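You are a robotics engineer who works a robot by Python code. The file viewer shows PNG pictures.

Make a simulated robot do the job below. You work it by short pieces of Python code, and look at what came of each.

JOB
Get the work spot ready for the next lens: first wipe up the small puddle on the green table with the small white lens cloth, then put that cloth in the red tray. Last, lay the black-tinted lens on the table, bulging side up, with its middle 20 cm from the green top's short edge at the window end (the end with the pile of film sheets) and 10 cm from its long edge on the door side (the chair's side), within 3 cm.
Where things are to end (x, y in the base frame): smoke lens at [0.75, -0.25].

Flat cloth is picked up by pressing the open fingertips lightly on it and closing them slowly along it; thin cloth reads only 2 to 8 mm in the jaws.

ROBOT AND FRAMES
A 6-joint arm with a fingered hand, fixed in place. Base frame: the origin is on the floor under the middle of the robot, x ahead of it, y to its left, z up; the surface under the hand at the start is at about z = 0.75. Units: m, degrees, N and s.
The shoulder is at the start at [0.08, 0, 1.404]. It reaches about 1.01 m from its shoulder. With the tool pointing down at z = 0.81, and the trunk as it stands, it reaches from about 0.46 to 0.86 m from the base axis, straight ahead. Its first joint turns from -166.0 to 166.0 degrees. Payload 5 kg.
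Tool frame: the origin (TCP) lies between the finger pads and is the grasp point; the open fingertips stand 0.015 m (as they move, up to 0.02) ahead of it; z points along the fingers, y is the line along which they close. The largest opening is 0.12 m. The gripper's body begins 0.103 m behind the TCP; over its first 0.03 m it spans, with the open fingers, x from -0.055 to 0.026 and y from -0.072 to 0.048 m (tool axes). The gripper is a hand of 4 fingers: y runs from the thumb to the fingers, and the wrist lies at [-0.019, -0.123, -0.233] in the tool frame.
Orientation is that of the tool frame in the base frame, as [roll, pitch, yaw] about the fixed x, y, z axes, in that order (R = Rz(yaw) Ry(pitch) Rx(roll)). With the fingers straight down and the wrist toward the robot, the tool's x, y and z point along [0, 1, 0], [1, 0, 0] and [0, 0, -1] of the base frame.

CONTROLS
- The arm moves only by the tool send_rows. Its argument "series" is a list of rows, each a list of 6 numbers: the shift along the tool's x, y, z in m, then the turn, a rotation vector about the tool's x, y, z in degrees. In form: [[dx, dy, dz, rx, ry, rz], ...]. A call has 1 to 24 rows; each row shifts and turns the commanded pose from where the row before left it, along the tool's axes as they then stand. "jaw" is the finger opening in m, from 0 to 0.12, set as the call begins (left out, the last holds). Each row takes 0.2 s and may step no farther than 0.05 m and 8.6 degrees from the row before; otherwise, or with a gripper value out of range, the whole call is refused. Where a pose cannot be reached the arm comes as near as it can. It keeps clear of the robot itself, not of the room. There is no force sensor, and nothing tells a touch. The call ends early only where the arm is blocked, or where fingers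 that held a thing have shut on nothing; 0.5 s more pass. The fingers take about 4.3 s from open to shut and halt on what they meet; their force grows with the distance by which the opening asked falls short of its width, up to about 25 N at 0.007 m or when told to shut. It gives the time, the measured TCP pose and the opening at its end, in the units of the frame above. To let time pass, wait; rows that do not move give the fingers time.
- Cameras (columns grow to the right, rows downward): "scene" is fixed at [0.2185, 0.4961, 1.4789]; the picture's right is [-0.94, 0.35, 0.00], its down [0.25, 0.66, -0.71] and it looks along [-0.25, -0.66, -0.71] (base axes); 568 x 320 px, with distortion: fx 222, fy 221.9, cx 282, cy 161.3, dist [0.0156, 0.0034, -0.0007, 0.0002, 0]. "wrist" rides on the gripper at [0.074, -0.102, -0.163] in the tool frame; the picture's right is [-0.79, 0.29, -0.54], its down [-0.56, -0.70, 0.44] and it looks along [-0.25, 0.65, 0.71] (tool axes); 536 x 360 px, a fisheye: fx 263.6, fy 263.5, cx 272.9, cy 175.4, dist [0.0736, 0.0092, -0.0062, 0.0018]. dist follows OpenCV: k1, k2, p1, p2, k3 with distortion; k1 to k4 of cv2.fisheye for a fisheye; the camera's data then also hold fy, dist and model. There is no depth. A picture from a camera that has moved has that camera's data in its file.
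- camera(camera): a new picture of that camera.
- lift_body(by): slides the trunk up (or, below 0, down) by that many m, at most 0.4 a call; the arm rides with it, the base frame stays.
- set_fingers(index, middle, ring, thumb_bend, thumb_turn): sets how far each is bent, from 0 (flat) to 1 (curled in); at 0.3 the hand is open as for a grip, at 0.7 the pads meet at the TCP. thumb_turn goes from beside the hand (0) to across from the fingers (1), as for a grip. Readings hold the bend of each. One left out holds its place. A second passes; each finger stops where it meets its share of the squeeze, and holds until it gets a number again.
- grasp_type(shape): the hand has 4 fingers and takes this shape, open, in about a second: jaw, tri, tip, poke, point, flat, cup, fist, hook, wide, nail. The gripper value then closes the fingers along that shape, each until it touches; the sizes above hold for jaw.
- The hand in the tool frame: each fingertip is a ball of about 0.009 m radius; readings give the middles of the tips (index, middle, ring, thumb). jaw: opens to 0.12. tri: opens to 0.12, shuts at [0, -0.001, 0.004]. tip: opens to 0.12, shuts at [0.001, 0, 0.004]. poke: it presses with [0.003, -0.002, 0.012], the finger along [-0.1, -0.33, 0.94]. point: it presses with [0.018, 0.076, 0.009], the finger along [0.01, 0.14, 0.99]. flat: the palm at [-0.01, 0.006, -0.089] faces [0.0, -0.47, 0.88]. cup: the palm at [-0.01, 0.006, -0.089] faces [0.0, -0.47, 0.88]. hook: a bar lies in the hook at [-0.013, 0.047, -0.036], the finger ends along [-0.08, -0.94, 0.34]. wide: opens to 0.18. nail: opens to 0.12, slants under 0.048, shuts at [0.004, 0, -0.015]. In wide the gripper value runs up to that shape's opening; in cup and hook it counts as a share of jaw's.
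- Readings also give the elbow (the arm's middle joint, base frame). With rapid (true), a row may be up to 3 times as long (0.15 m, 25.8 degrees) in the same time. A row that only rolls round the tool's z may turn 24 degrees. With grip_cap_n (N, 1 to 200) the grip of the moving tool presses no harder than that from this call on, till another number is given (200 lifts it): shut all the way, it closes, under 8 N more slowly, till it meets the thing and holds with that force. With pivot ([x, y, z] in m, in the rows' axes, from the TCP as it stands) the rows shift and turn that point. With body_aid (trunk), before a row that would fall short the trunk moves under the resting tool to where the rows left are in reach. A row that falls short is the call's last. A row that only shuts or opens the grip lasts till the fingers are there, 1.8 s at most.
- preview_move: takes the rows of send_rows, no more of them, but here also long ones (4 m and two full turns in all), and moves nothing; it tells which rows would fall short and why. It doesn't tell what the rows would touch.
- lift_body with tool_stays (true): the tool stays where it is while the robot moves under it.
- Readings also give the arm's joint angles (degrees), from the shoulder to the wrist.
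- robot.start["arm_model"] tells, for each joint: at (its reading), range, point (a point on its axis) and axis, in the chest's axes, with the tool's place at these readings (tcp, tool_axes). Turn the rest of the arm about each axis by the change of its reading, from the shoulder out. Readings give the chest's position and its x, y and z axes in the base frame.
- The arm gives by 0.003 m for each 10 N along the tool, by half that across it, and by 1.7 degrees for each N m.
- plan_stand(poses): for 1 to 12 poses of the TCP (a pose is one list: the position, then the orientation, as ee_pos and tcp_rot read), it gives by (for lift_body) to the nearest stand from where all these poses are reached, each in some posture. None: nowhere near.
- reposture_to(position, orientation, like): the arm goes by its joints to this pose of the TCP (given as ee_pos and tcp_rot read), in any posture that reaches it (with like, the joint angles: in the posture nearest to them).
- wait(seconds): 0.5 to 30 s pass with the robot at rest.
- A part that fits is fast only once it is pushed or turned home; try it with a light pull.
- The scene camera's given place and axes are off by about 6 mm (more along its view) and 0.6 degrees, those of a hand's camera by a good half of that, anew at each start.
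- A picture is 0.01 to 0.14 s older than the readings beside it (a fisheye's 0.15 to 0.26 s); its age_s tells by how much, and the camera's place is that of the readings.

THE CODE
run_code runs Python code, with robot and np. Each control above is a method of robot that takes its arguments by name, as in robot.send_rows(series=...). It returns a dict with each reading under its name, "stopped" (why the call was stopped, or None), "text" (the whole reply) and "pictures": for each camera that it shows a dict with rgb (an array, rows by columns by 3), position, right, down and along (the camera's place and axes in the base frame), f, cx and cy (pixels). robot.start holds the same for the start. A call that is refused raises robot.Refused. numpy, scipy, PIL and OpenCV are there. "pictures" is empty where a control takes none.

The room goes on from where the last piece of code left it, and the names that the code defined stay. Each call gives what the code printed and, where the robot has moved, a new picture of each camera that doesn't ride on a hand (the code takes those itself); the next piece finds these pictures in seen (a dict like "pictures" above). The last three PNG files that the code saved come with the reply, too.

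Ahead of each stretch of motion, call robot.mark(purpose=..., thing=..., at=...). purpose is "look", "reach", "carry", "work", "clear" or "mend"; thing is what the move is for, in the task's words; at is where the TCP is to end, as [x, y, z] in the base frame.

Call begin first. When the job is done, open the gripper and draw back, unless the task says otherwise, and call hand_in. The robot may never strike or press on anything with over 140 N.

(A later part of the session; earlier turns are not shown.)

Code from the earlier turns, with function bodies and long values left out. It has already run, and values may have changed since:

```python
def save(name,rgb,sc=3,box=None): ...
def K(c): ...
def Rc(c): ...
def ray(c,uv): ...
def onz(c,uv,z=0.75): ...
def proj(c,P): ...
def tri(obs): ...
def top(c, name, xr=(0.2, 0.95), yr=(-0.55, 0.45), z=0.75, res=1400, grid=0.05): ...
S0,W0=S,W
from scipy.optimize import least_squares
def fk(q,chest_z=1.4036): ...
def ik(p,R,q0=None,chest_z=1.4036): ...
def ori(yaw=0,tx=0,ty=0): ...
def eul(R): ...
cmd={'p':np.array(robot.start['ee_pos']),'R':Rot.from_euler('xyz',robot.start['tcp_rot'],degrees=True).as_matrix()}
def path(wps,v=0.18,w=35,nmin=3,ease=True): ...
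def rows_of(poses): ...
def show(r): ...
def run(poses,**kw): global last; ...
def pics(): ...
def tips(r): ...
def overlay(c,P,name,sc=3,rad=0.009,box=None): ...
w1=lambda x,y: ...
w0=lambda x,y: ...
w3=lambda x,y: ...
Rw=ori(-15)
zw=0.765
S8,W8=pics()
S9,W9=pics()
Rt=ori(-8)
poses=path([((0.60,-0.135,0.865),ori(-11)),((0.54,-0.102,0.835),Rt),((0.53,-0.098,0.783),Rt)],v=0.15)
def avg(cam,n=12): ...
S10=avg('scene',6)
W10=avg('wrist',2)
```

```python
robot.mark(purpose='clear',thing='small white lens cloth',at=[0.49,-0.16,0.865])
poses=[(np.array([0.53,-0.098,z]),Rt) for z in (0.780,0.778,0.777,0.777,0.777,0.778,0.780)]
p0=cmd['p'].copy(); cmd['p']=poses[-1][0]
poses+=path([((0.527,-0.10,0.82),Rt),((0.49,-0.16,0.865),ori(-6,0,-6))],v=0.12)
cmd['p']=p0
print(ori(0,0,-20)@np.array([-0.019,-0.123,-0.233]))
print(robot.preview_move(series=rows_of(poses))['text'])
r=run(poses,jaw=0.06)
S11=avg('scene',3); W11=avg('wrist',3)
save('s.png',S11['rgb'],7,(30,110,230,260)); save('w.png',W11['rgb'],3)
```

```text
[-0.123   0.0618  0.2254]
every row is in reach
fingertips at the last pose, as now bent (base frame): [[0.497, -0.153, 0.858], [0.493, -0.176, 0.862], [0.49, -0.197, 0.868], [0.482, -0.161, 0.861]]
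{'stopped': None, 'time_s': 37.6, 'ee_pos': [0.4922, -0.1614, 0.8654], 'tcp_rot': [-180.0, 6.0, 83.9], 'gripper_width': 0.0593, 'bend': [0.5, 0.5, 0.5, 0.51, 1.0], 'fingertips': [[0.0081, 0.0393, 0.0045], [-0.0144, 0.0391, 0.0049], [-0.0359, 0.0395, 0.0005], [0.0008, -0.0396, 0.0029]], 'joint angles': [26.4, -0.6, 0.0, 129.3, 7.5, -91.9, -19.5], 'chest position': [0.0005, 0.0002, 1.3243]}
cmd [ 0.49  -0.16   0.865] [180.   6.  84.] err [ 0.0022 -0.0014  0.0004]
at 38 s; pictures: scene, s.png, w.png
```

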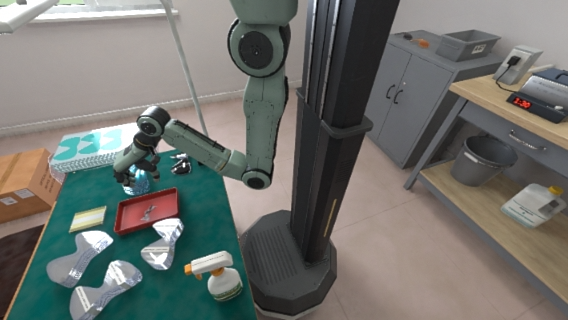

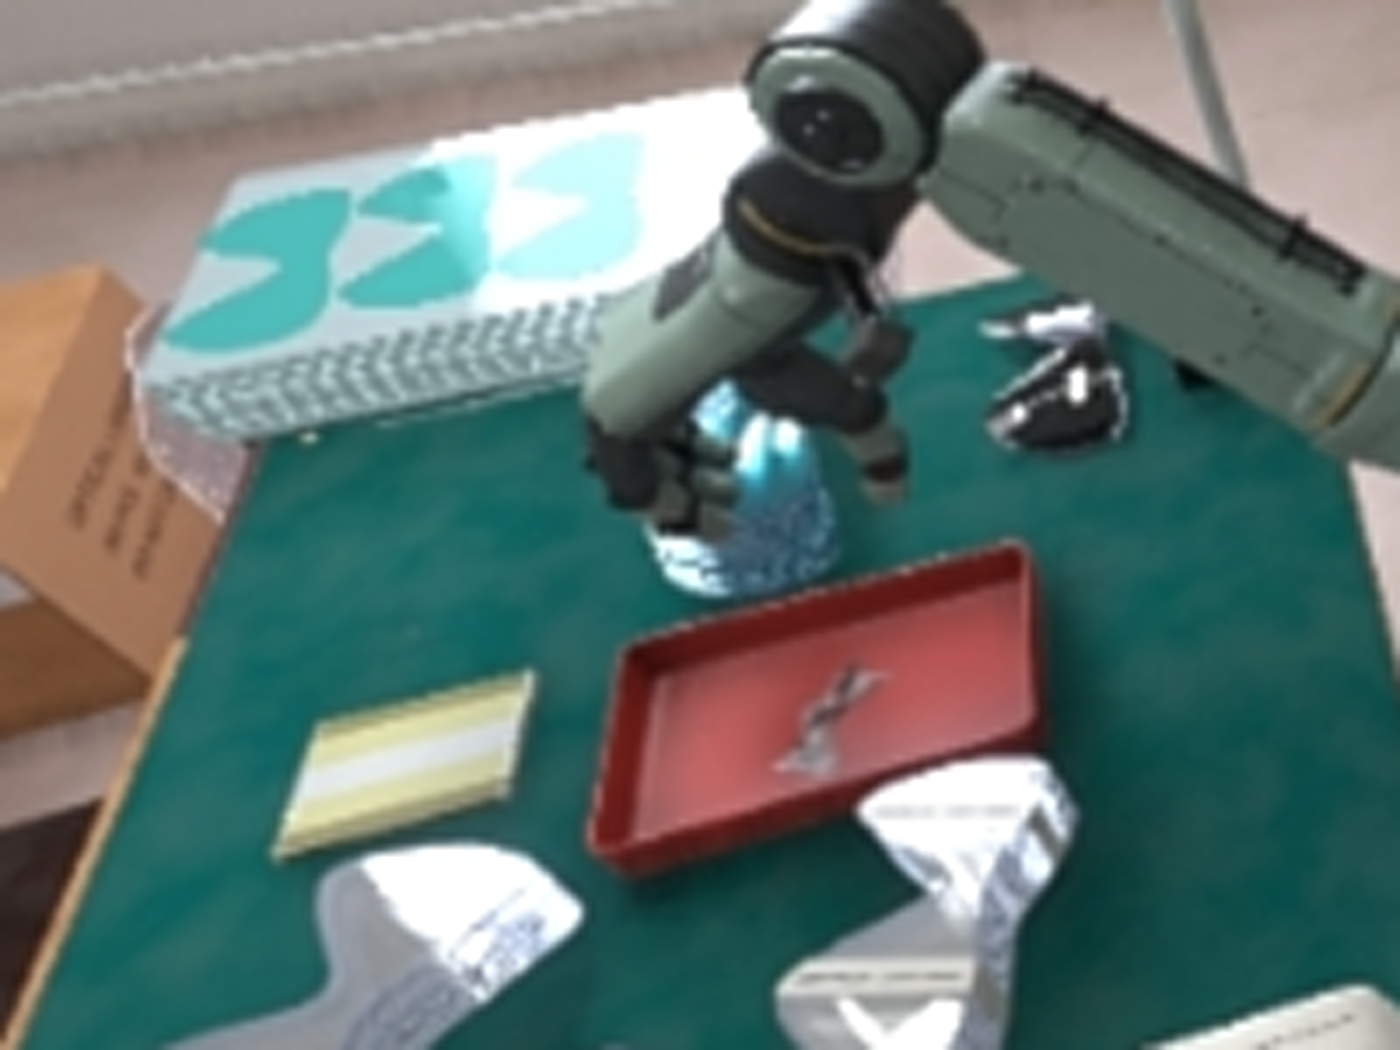

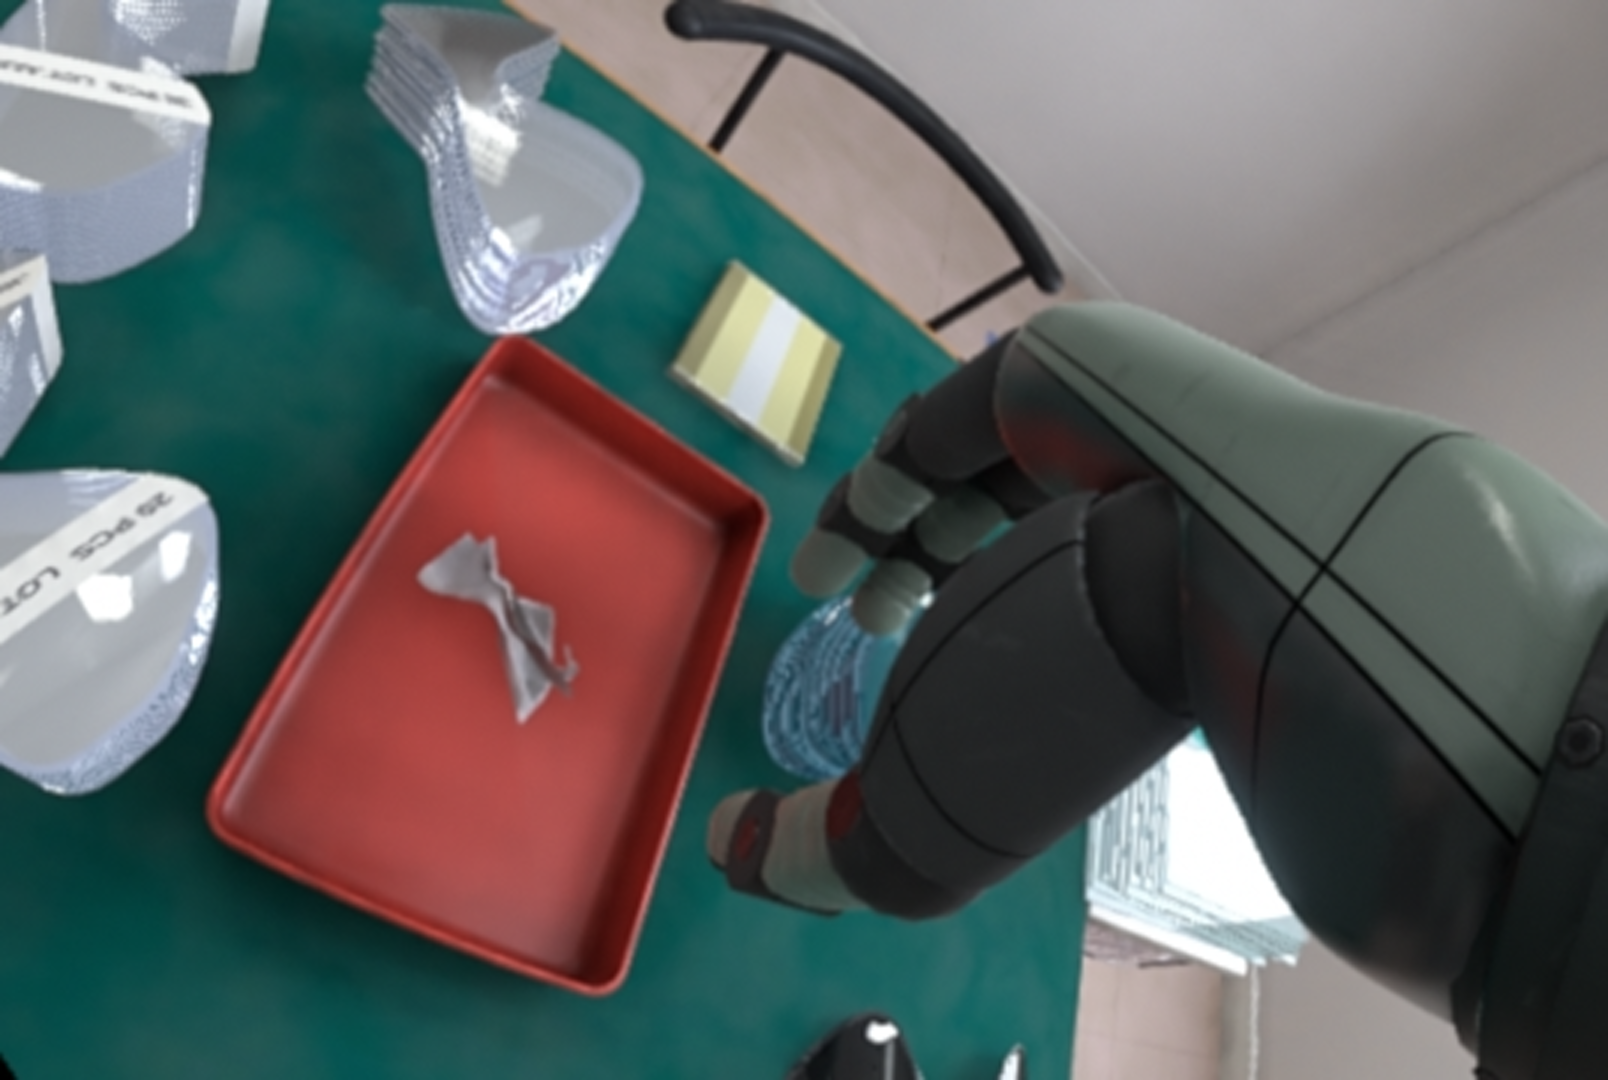

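```python
print('box corner',tri([(S0,(155+675/16-.5,135+422/16-.5)),(W0,(170+295/9-.5,210+750/9-.5))]))
print('switch',tri([(S0,(155+803/16-.5,135+245/16-.5)),(W0,(170+425/9-.5,210+1115/9-.5))]))
print('pole',onz(S0,[(155+870/16-.5,135+178/16-.5)],0.777))
for uv in [(194,100),(179,50),(164.5,2)]:
    d=ray(S0,uv)[0]; t=(-0.375-S0['position'][1])/d[1]; print(S0['position']+t*d)
print('notch',tri([(S0,(155+440/16-.5,135+390/16-.5)),(W0,(170+700/9-.5,210+525/9-.5))]))
print('brow',tri([(S0,(155+525/16-.5,135+380/16-.5)),(W0,(170+660/9-.5,210+655/9-.5))]))
print('lobe1',tri([(W11,(875/3-.5,1013/3-.5)),(W0,(170+520/9-.5,210+135/9-.5))]),tri([(S0,(155+255/16-.5,135+560/16-.5)),(W0,(170+520/9-.5,210+135/9-.5))]))
print('lobe2',tri([(W11,(1020/3-.5,1045/3-.5)),(W0,(170+950/9-.5,210+380/9-.5))]),tri([(S0,(155+238/16-.5,135+345/16-.5)),(W0,(170+950/9-.5,210+380/9-.5))]))
for p,R in [((0.372,-0.335,0.778),ori(0,0,0)),((0.372,-0.335,0.778),ori(0,0,-20)),((0.372,-0.32,0.84),ori(0,0,-20)),((0.39,-0.31,0.88),ori(0,0,-20)),((0.55,-0.28,0.90),ori(30,0,-20)),((0.74,-0.28,0.85),ori(62,0,-20)),((0.74,-0.28,0.778),ori(62,0,-20)),((0.743,-0.276,0.778),ori(70,0,-20))]:
    q,e=ik(np.array(p),R,q0=[40,10,0,100,20,-80,-40],chest_z=1.3243); pts=fk(q,1.3243)[2]; print(p,q.round(0),round(e,4),pts[3],pts[5])
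```

```text
box corner (array([ 0.321 , -0.2887,  0.7847]), [0.00456111113079744, 0.004561111130797418])
switch (array([ 0.2772, -0.3168,  0.8136]), [0.0036414961930457414, 0.0036414961930457132])
pole [[ 0.2618 -0.3857  0.777 ]]
[ 0.264  -0.375   1.0255]
[ 0.2617 -0.375   1.2111]
[ 0.2599 -0.375   1.3422]
notch (array([ 0.3864, -0.3402,  0.7717]), [0.002126309948326713, 0.002126309948326965])
brow (array([ 0.3651, -0.3448,  0.7645]), [0.0021290379581255176, 0.002129037958125435])
lobe1 (array([ 0.4289, -0.2821,  0.7751]), [0.0007125287777991486, 0.0007125287777990536]) (array([ 0.4332, -0.2832,  0.7749]), [0.004489400267736237, 0.0044894002677360245])
lobe2 (array([ 0.4309, -0.3737,  0.775 ]), [4.160546691901551e-05, 4.160546691913397e-05]) (array([ 0.4373, -0.3776,  0.7716]), [0.00422695531351364, 0.004226955313513654])
(0.372, -0.335, 0.778) [ 64.   3.   0. 108.  33. -93. -57.] 0.0 [ 0.1071 -0.0568  0.9203] [ 0.2491 -0.3545  1.011 ]
(0.372, -0.335, 0.778) [ 58.  -7.   0. 118.  22. -76. -63.] 0.0 [0.0754 0.0075 0.9156] [ 0.2491 -0.2736  1.0036]
(0.372, -0.32, 0.84) [ 57.  -5.   0. 128.  21. -86. -58.] 0.0 [ 0.081  -0.0014  0.9155] [ 0.2491 -0.2586  1.0656]
(0.39, -0.31, 0.88) [ 53.  -2.   0. 132.  18. -92. -53.] 0.0 [ 0.0958 -0.021   0.9163] [ 0.2671 -0.2486  1.1056]
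(0.55, -0.28, 0.9) [ 41.  16.   0. 112.  29. -96. -66.] 0.0 [ 0.1937 -0.0985  0.9442] [ 0.4129 -0.2883  1.1256]
(0.74, -0.28, 0.85) [  33.   45.    0.   54.   39.  -84. -101.] 0.0 [ 0.3424 -0.1722  1.0624] [ 0.6281 -0.3597  1.0756]
(0.74, -0.28, 0.778) [  33.   46.    0.   39.   41.  -74. -110.] 0.0 [ 0.3477 -0.1756  1.0701] [ 0.6281 -0.3597  1.0036]
(0.743, -0.276, 0.778) [  33.   54.    0.   24.   43.  -73. -121.] 0.0 [ 0.3729 -0.1926  1.1139] [ 0.6433 -0.3705  1.0036]
at 38 s; pictures: none, as the robot has not moved
```

```python
robot.mark(purpose='reach',thing='black-tinted lens',at=[0.372,-0.328,0.785])
r=robot.grasp_type(shape='tip'); show(r)
Rl=ori(0,0,-20)
poses=path([((0.40,-0.275,0.865),ori(-1,0,-19)),((0.378,-0.310,0.848),Rl)],v=0.12)
print(robot.preview_move(series=rows_of(poses))['text'])
r=run(poses,jaw=0.05)
S12=avg('scene',4); W12=avg('wrist',4); r12=r
save('s.png',S12['rgb'],9,(110,80,270,210)); overlay(W12,tips(r),'w.png',3); save('w2.png',W12['rgb'],8,(150,180,330,340))
```

```text
{'stopped': None, 'time_s': 38.5, 'ee_pos': [0.492, -0.1614, 0.8654], 'tcp_rot': [-179.9, 6.0, 83.8], 'gripper_width': 0.1129, 'bend': [0.31, 0.91, 0.93, 0.3, 0.97], 'fingertips': [[-0.0001, 0.0677, 0.0034], [-0.0123, -0.0034, -0.0527], [-0.0333, -0.0092, -0.0612], [0.0002, -0.0694, 0.0032]], 'joint angles': [26.3, -0.6, 0.0, 129.3, 7.4, -92.0, -19.5], 'chest position': [0.0004, 0.0002, 1.3243]}
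every row is in reach
fingertips at the last pose, as now bent (base frame): [[0.448, -0.312, 0.845], [0.374, -0.305, 0.902], [0.37, -0.322, 0.917], [0.311, -0.313, 0.846]]
{'stopped': None, 'time_s': 41.1, 'ee_pos': [0.3798, -0.3123, 0.8474], 'tcp_rot': [179.8, 19.8, 90.2], 'gripper_width': 0.0491, 'bend': [0.53, 0.93, 0.95, 0.54, 1.0], 'fingertips': [[0.0006, 0.0335, 0.005], [-0.0122, -0.0044, -0.0558], [-0.0333, -0.0082, -0.0653], [0.0007, -0.0358, 0.0043]], 'joint angles': [55.1, -4.8, 0.0, 128.7, 20.1, -87.1, -56.2], 'chest position': [0.0003, 0.0001, 1.3244]}
cmd [ 0.378 -0.31   0.848] [-180.   20.   90.] err [ 0.0018 -0.0023 -0.0006]
at 41 s; pictures: scene, s.png, w.png, w2.png
```

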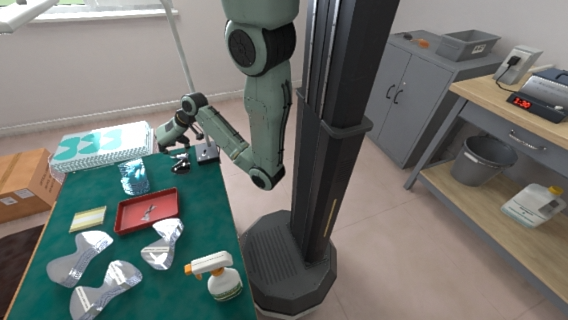

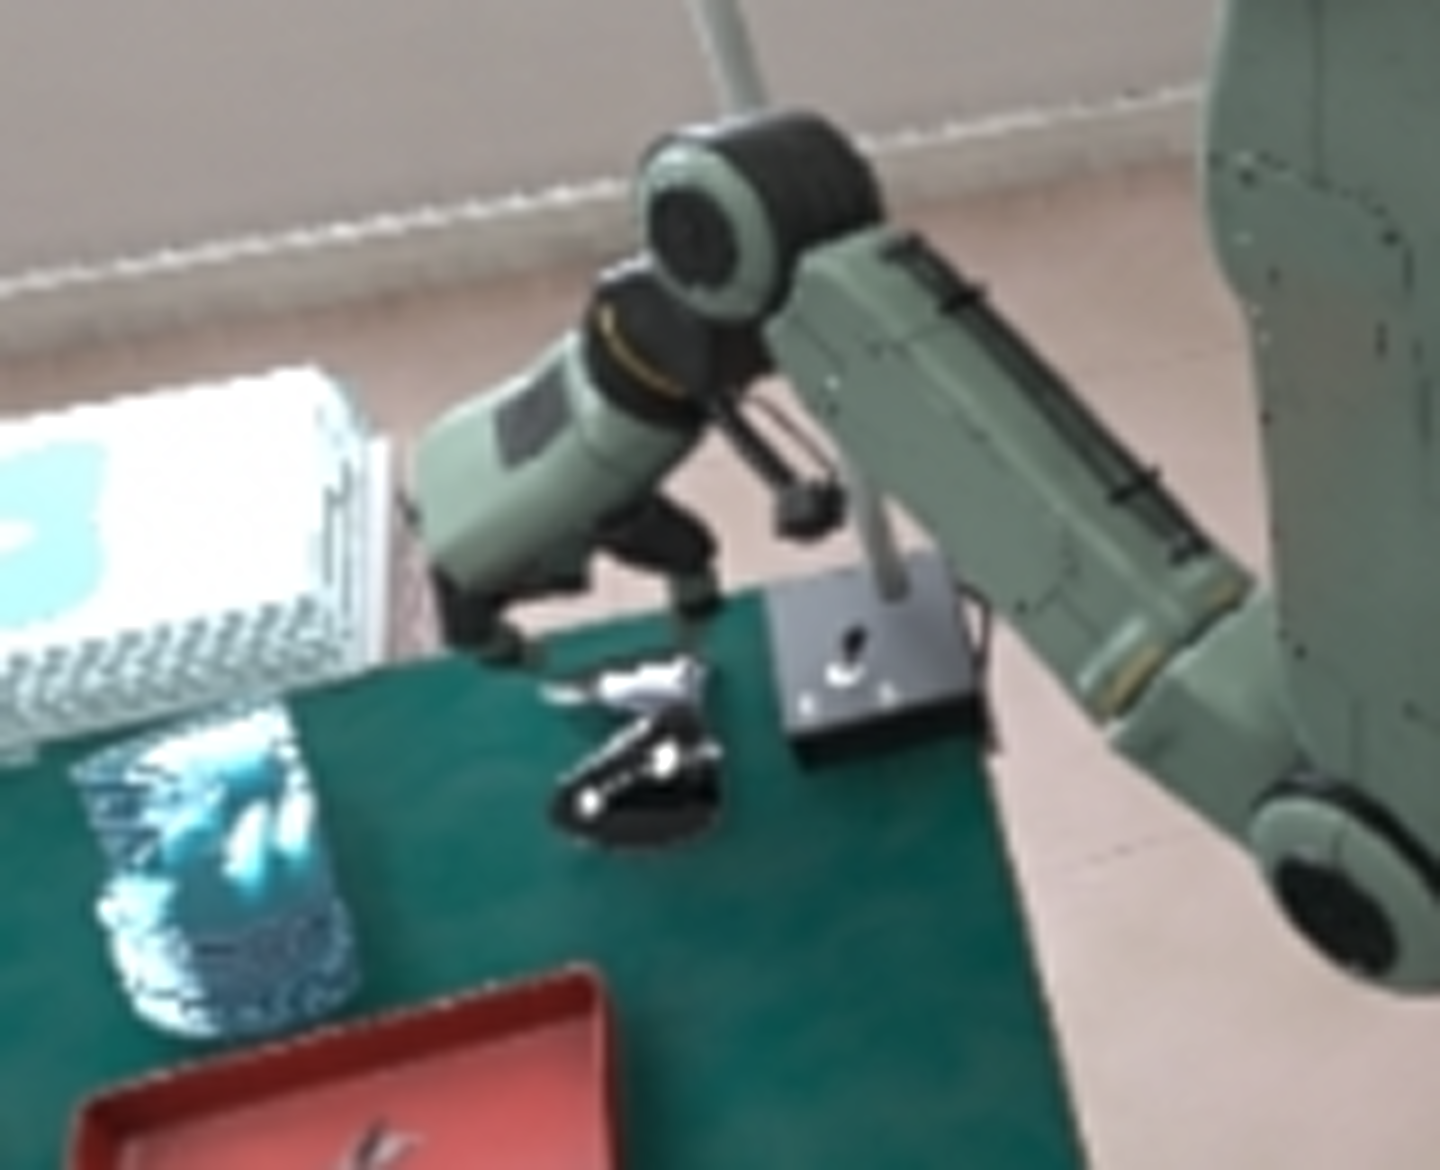

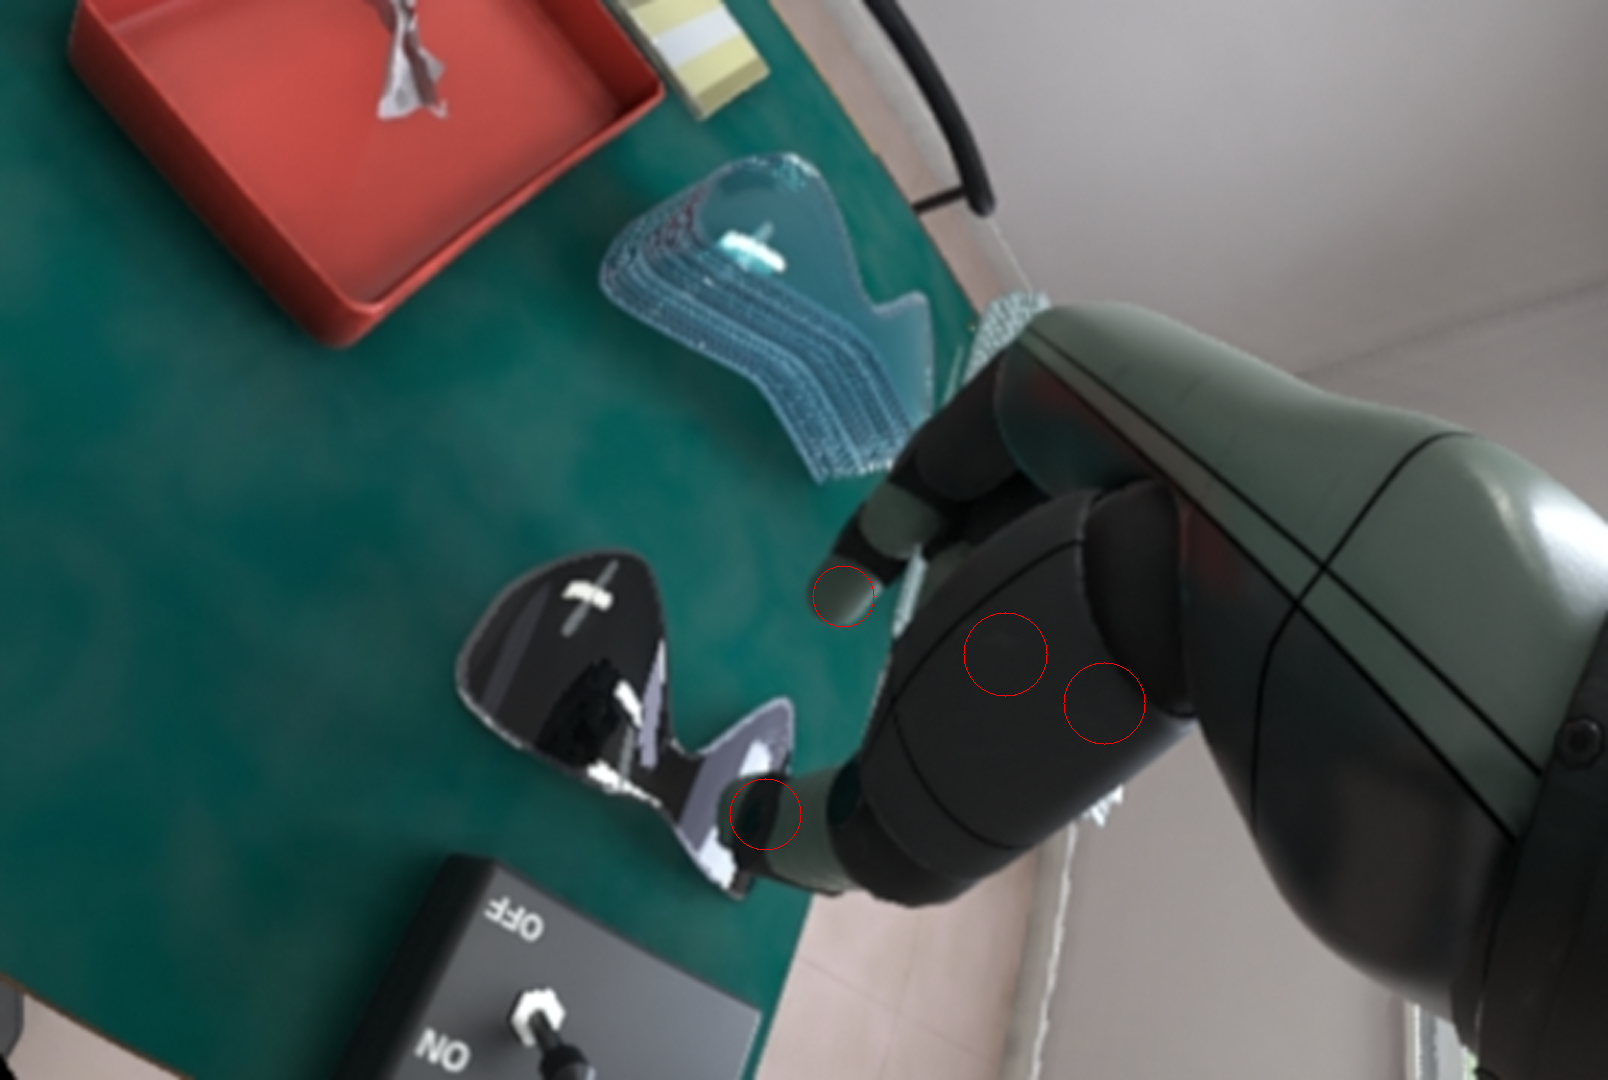

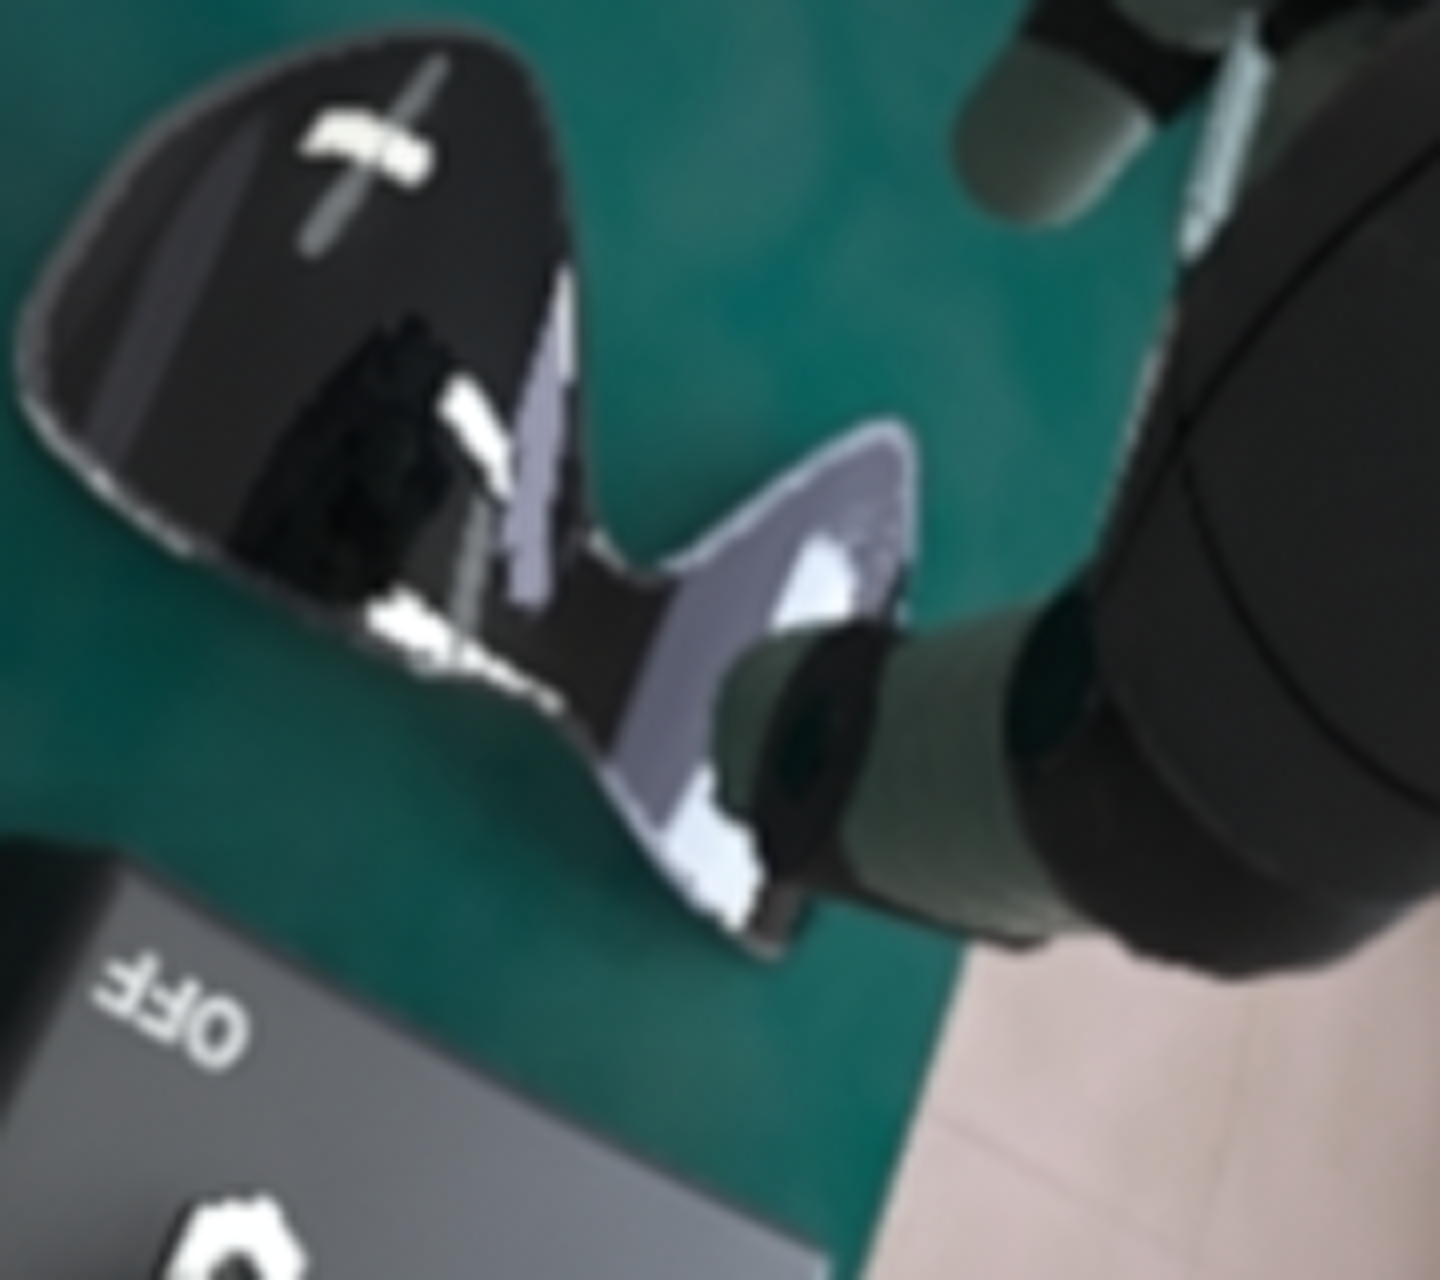

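```python
e12=np.array([(18,340),(50,265),(100,180),(160,115),(240,68),(340,32),(430,20),(490,32),(535,75),(562,160),(578,260),(585,380),(592,480),(605,540),(640,570),(690,552),(760,498),(830,442),(885,420),(912,440),(918,500),(912,570),(775,960),(735,940),(680,890),(620,815),(575,745),(545,715),(500,692),(430,672),(340,638),(260,598),(180,555),(100,500),(45,445),(20,400)])/8+[150-.5,180-.5]
e0=np.array([(210,420),(235,335),(285,250),(350,200),(440,152),(510,133),(555,150),(595,220),(620,330),(635,430),(655,497),(700,525),(750,490),(820,437),(890,395),(935,380),(665,655),(600,632),(520,608),(420,588),(330,550),(255,505),(218,465)])/9+[170-.5,210-.5]
e11=np.array([(800,1065),(835,1030),(870,1012),(897,1025),(917,1065),(1005,1065),(1019,1044),(1027,1068)])/3-.5
eS=np.array([(255,565),(290,605),(350,628),(430,636),(510,628),(560,595),(577,520),(275,510),(340,460),(400,408),(238,347),(290,370),(360,380)])/16+[155-.5,135-.5]
from scipy.interpolate import CubicSpline
from scipy.spatial import cKDTree
H0=np.array([(0.012,-0.001),(0.03,-0.004),(0.05,-0.005),(0.064,0.002),(0.068,0.02),(0.062,0.048),(0.047,0.068),(0.034,0.06),(0.02,0.042),(0.008,0.026)])
def outline(x,n=500):
    x0,y0,yaw,z0,a,b,t,d,cn=x[:9]; H=x[9:29].reshape(-1,2)
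    C=np.vstack([[0,0],H,[0,cn],H[::-1]*[-1,1],[0,0]])
    s=np.r_[0,np.cumsum(np.linalg.norm(np.diff(C,axis=0),axis=1))]
    L=CubicSpline(s,C,bc_type='periodic')(np.linspace(0,s[-1],n)); l,c=L.T
    z=z0-a*(l/0.07)**2-b*(l/0.07)**4+t*(c/0.07)-d*(c/0.07)**2
    return np.c_[x0+c*np.cos(yaw)-l*np.sin(yaw),y0+c*np.sin(yaw)+l*np.cos(yaw),z],L
def dist(uv,e):
    i=cKDTree(uv[:-1]).query(e)[1]; t=uv[i+1]-uv[i]; t/=np.linalg.norm(t,axis=1,keepdims=True); v=e-uv[i]
    return t[:,0]*v[:,1]-t[:,1]*v[:,0]
views=[(W12,e12,[0,0,0],0.001),(W0,e0,[0,0,0],0.0018),(W11,e11,[0,0,0],0.0015),(S0,eS,[0.006,-0.004,0],0.002)]
def res(x):
    P,L=outline(x); o=[]
    for k,(c,e,m,sg) in enumerate(views):
        off=x[29+3*k:32+3*k]; o+= [dist(proj(c,P+off),e)/0.6,(off-m)/sg]
    o+=[(x[9:29]-H0.ravel())/0.005,[x[5]/0.008,x[7]/0.004,(P[:,2].min()-0.752)/0.001]]
    return np.concatenate(o)
xi=np.r_[0.36,-0.328,0,0.782,0.028,0.003,0.005,0,0.022,H0.ravel(),np.zeros(9),0.006,-0.004,0]
fit=least_squares(res,xi,x_scale=0.001,loss='soft_l1'); X=fit.x
print(fit.cost,X[:9],X[29:].reshape(-1,3)); P,L=outline(X)
print('brow',P[0],'notch',P[250],'bbox',P.min(0),P.max(0))
print('sd',np.sqrt(np.diag(np.linalg.inv(fit.jac.T@fit.jac)))[:9])
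overlay(W12,P[::4]+X[29:32],'a.png',6,0.0002,(140,170,300,320)); overlay(W0,P[::4]+X[32:35],'b.png',8,0.0002,(180,210,300,310)); overlay(S0,P[::4]+X[38:41],'c.png',16,0.0002,(155,135,215,185))
print('blue notch',tri([(W12,(878/3,305/3)),(W0,(818/3,465/3))]),'blue lobe',tri([(W12,(790/3,153/3)),(W0,(745/3,370/3))]))
print('switch',tri([(W12,(538/3,1015/3)),(W0,(170+395/9,210+1025/9))]),'box',tri([(W12,(497/3,862/3)),(W0,(170+295/9,210+750/9))]))
```

```text
16.53952635084759 [ 0.3583 -0.3347  0.0107  0.7733  0.0201 -0.001   0.0034  0.0018  0.0215] [[-0.0012  0.0002 -0.0016]
 [ 0.0016  0.0012  0.0009]
 [-0.     -0.0024  0.0022]
 [ 0.0089 -0.0039  0.0005]]
brow [ 0.3583 -0.3347  0.7733] notch [ 0.3798 -0.3349  0.7741] bbox [ 0.3507 -0.41    0.7521] [ 0.432  -0.2589  0.7741]
sd [0.0013 0.0014 0.0042 0.0017 0.0055 0.0055 0.003  0.0033 0.001 ]
blue notch (array([ 0.5493, -0.2871,  0.8328]), [0.0020242204516250687, 0.0020242204516252877]) blue lobe (array([ 0.6022, -0.2255,  0.8114]), [0.00017901220798753959, 0.00017901220798763012])
switch (array([ 0.285 , -0.3189,  0.7844]), [0.0013123314995660417, 0.0013123314995659777]) box (array([ 0.3158, -0.2902,  0.7795]), [0.0013787887037582875, 0.0013787887037582716])
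at 41 s; pictures: a.png, b.png, c.png
```

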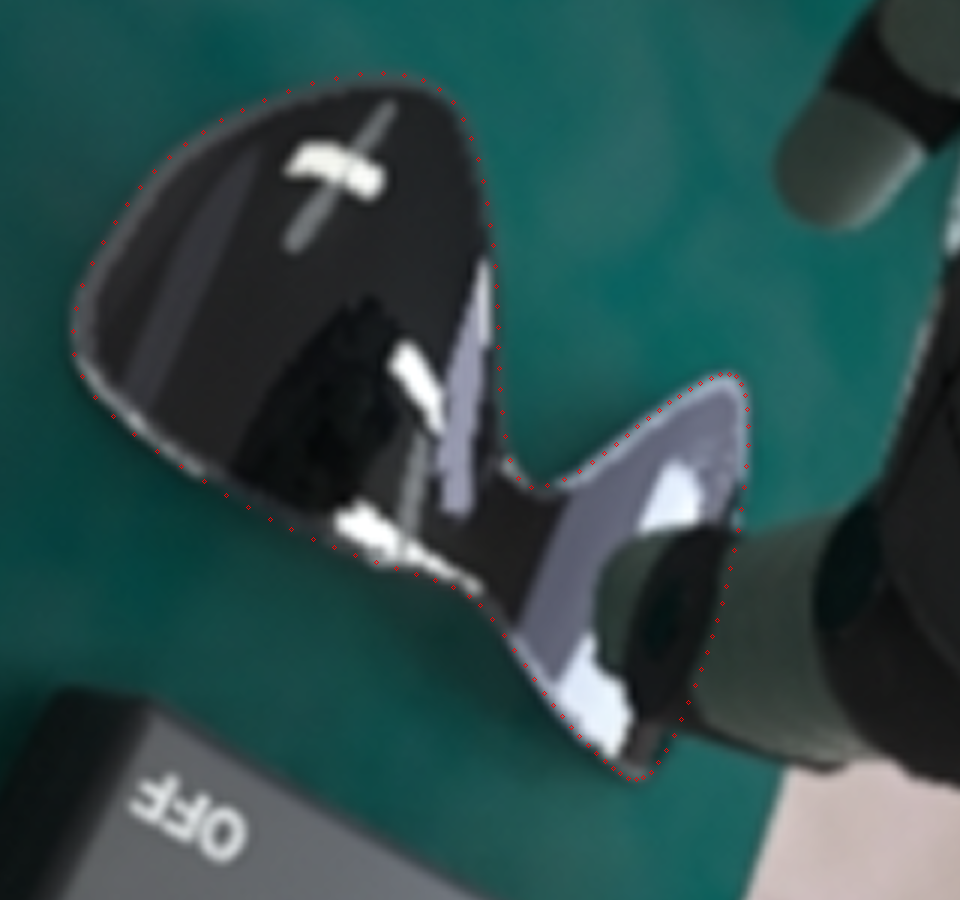

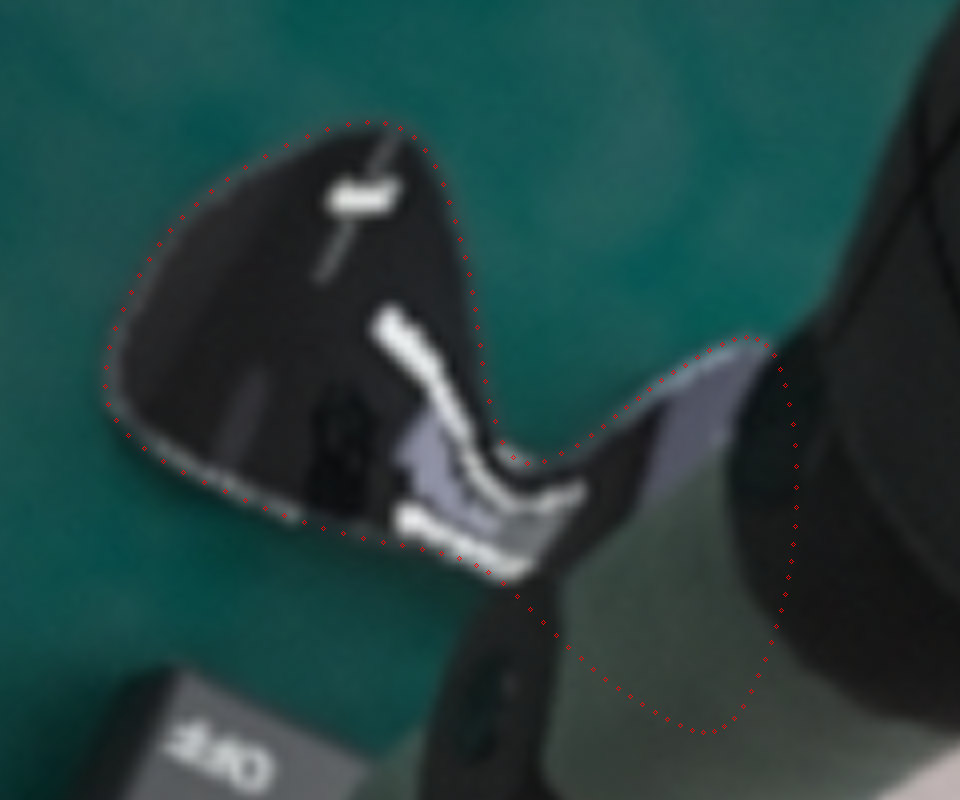

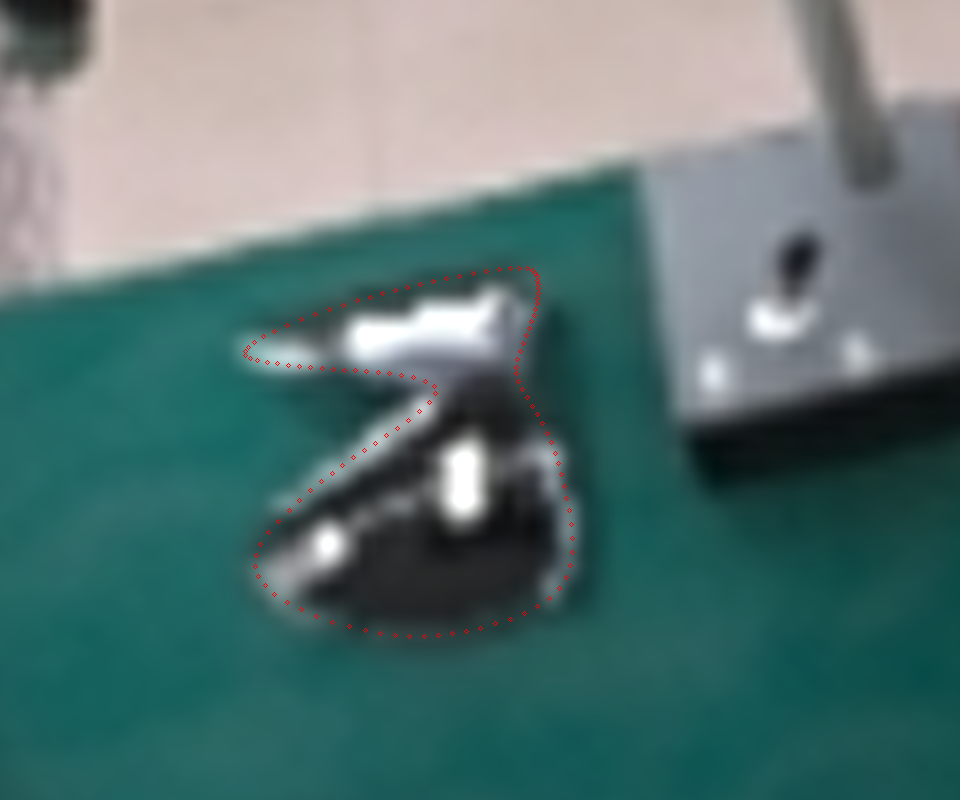

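```python
robot.mark(purpose='reach',thing='black-tinted lens',at=[0.370,-0.334,0.777])
pg=np.array([0.3693,-0.3322,0.7767])
poses=path([(pg+[0.001,0.001,0.028],Rl),(pg,Rl)],v=0.06)
r=run(poses,jaw=0.038)
S13=avg('scene',3); W13=avg('wrist',3); r13=r
print(tips(r))
save('s.png',S13['rgb'],9,(110,80,270,210)); overlay(W13,np.vstack([P[::4]]),'w.png',7,0.0003,(150,130,350,330)); overlay(W13,tips(r)[[0,3]],'w2.png',7,0.009,(150,130,350,330))
```

```text
{'stopped': None, 'time_s': 43.3, 'ee_pos': [0.3715, -0.3346, 0.7753], 'tcp_rot': [179.9, 19.8, 90.1], 'gripper_width': 0.0357, 'bend': [0.57, 0.93, 0.95, 0.58, 1.0], 'fingertips': [[0.001, 0.0281, 0.0049], [-0.0122, -0.0044, -0.0558], [-0.033, -0.0073, -0.0658], [-0.0004, -0.0294, 0.0041]], 'joint angles': [58.7, -6.9, 0.0, 117.8, 22.9, -76.2, -64.0], 'chest position': [0.0004, 0.0002, 1.3243]}
cmd [ 0.3693 -0.3322  0.7767] [-180.   20.   90.] err [ 0.0022 -0.0024 -0.0014]
[[ 0.3996 -0.3353  0.7704]
 [ 0.367  -0.3272  0.8319]
 [ 0.3641 -0.3434  0.8484]
 [ 0.3421 -0.3364  0.7715]]
at 43 s; pictures: scene, s.png, w.png, w2.png
```

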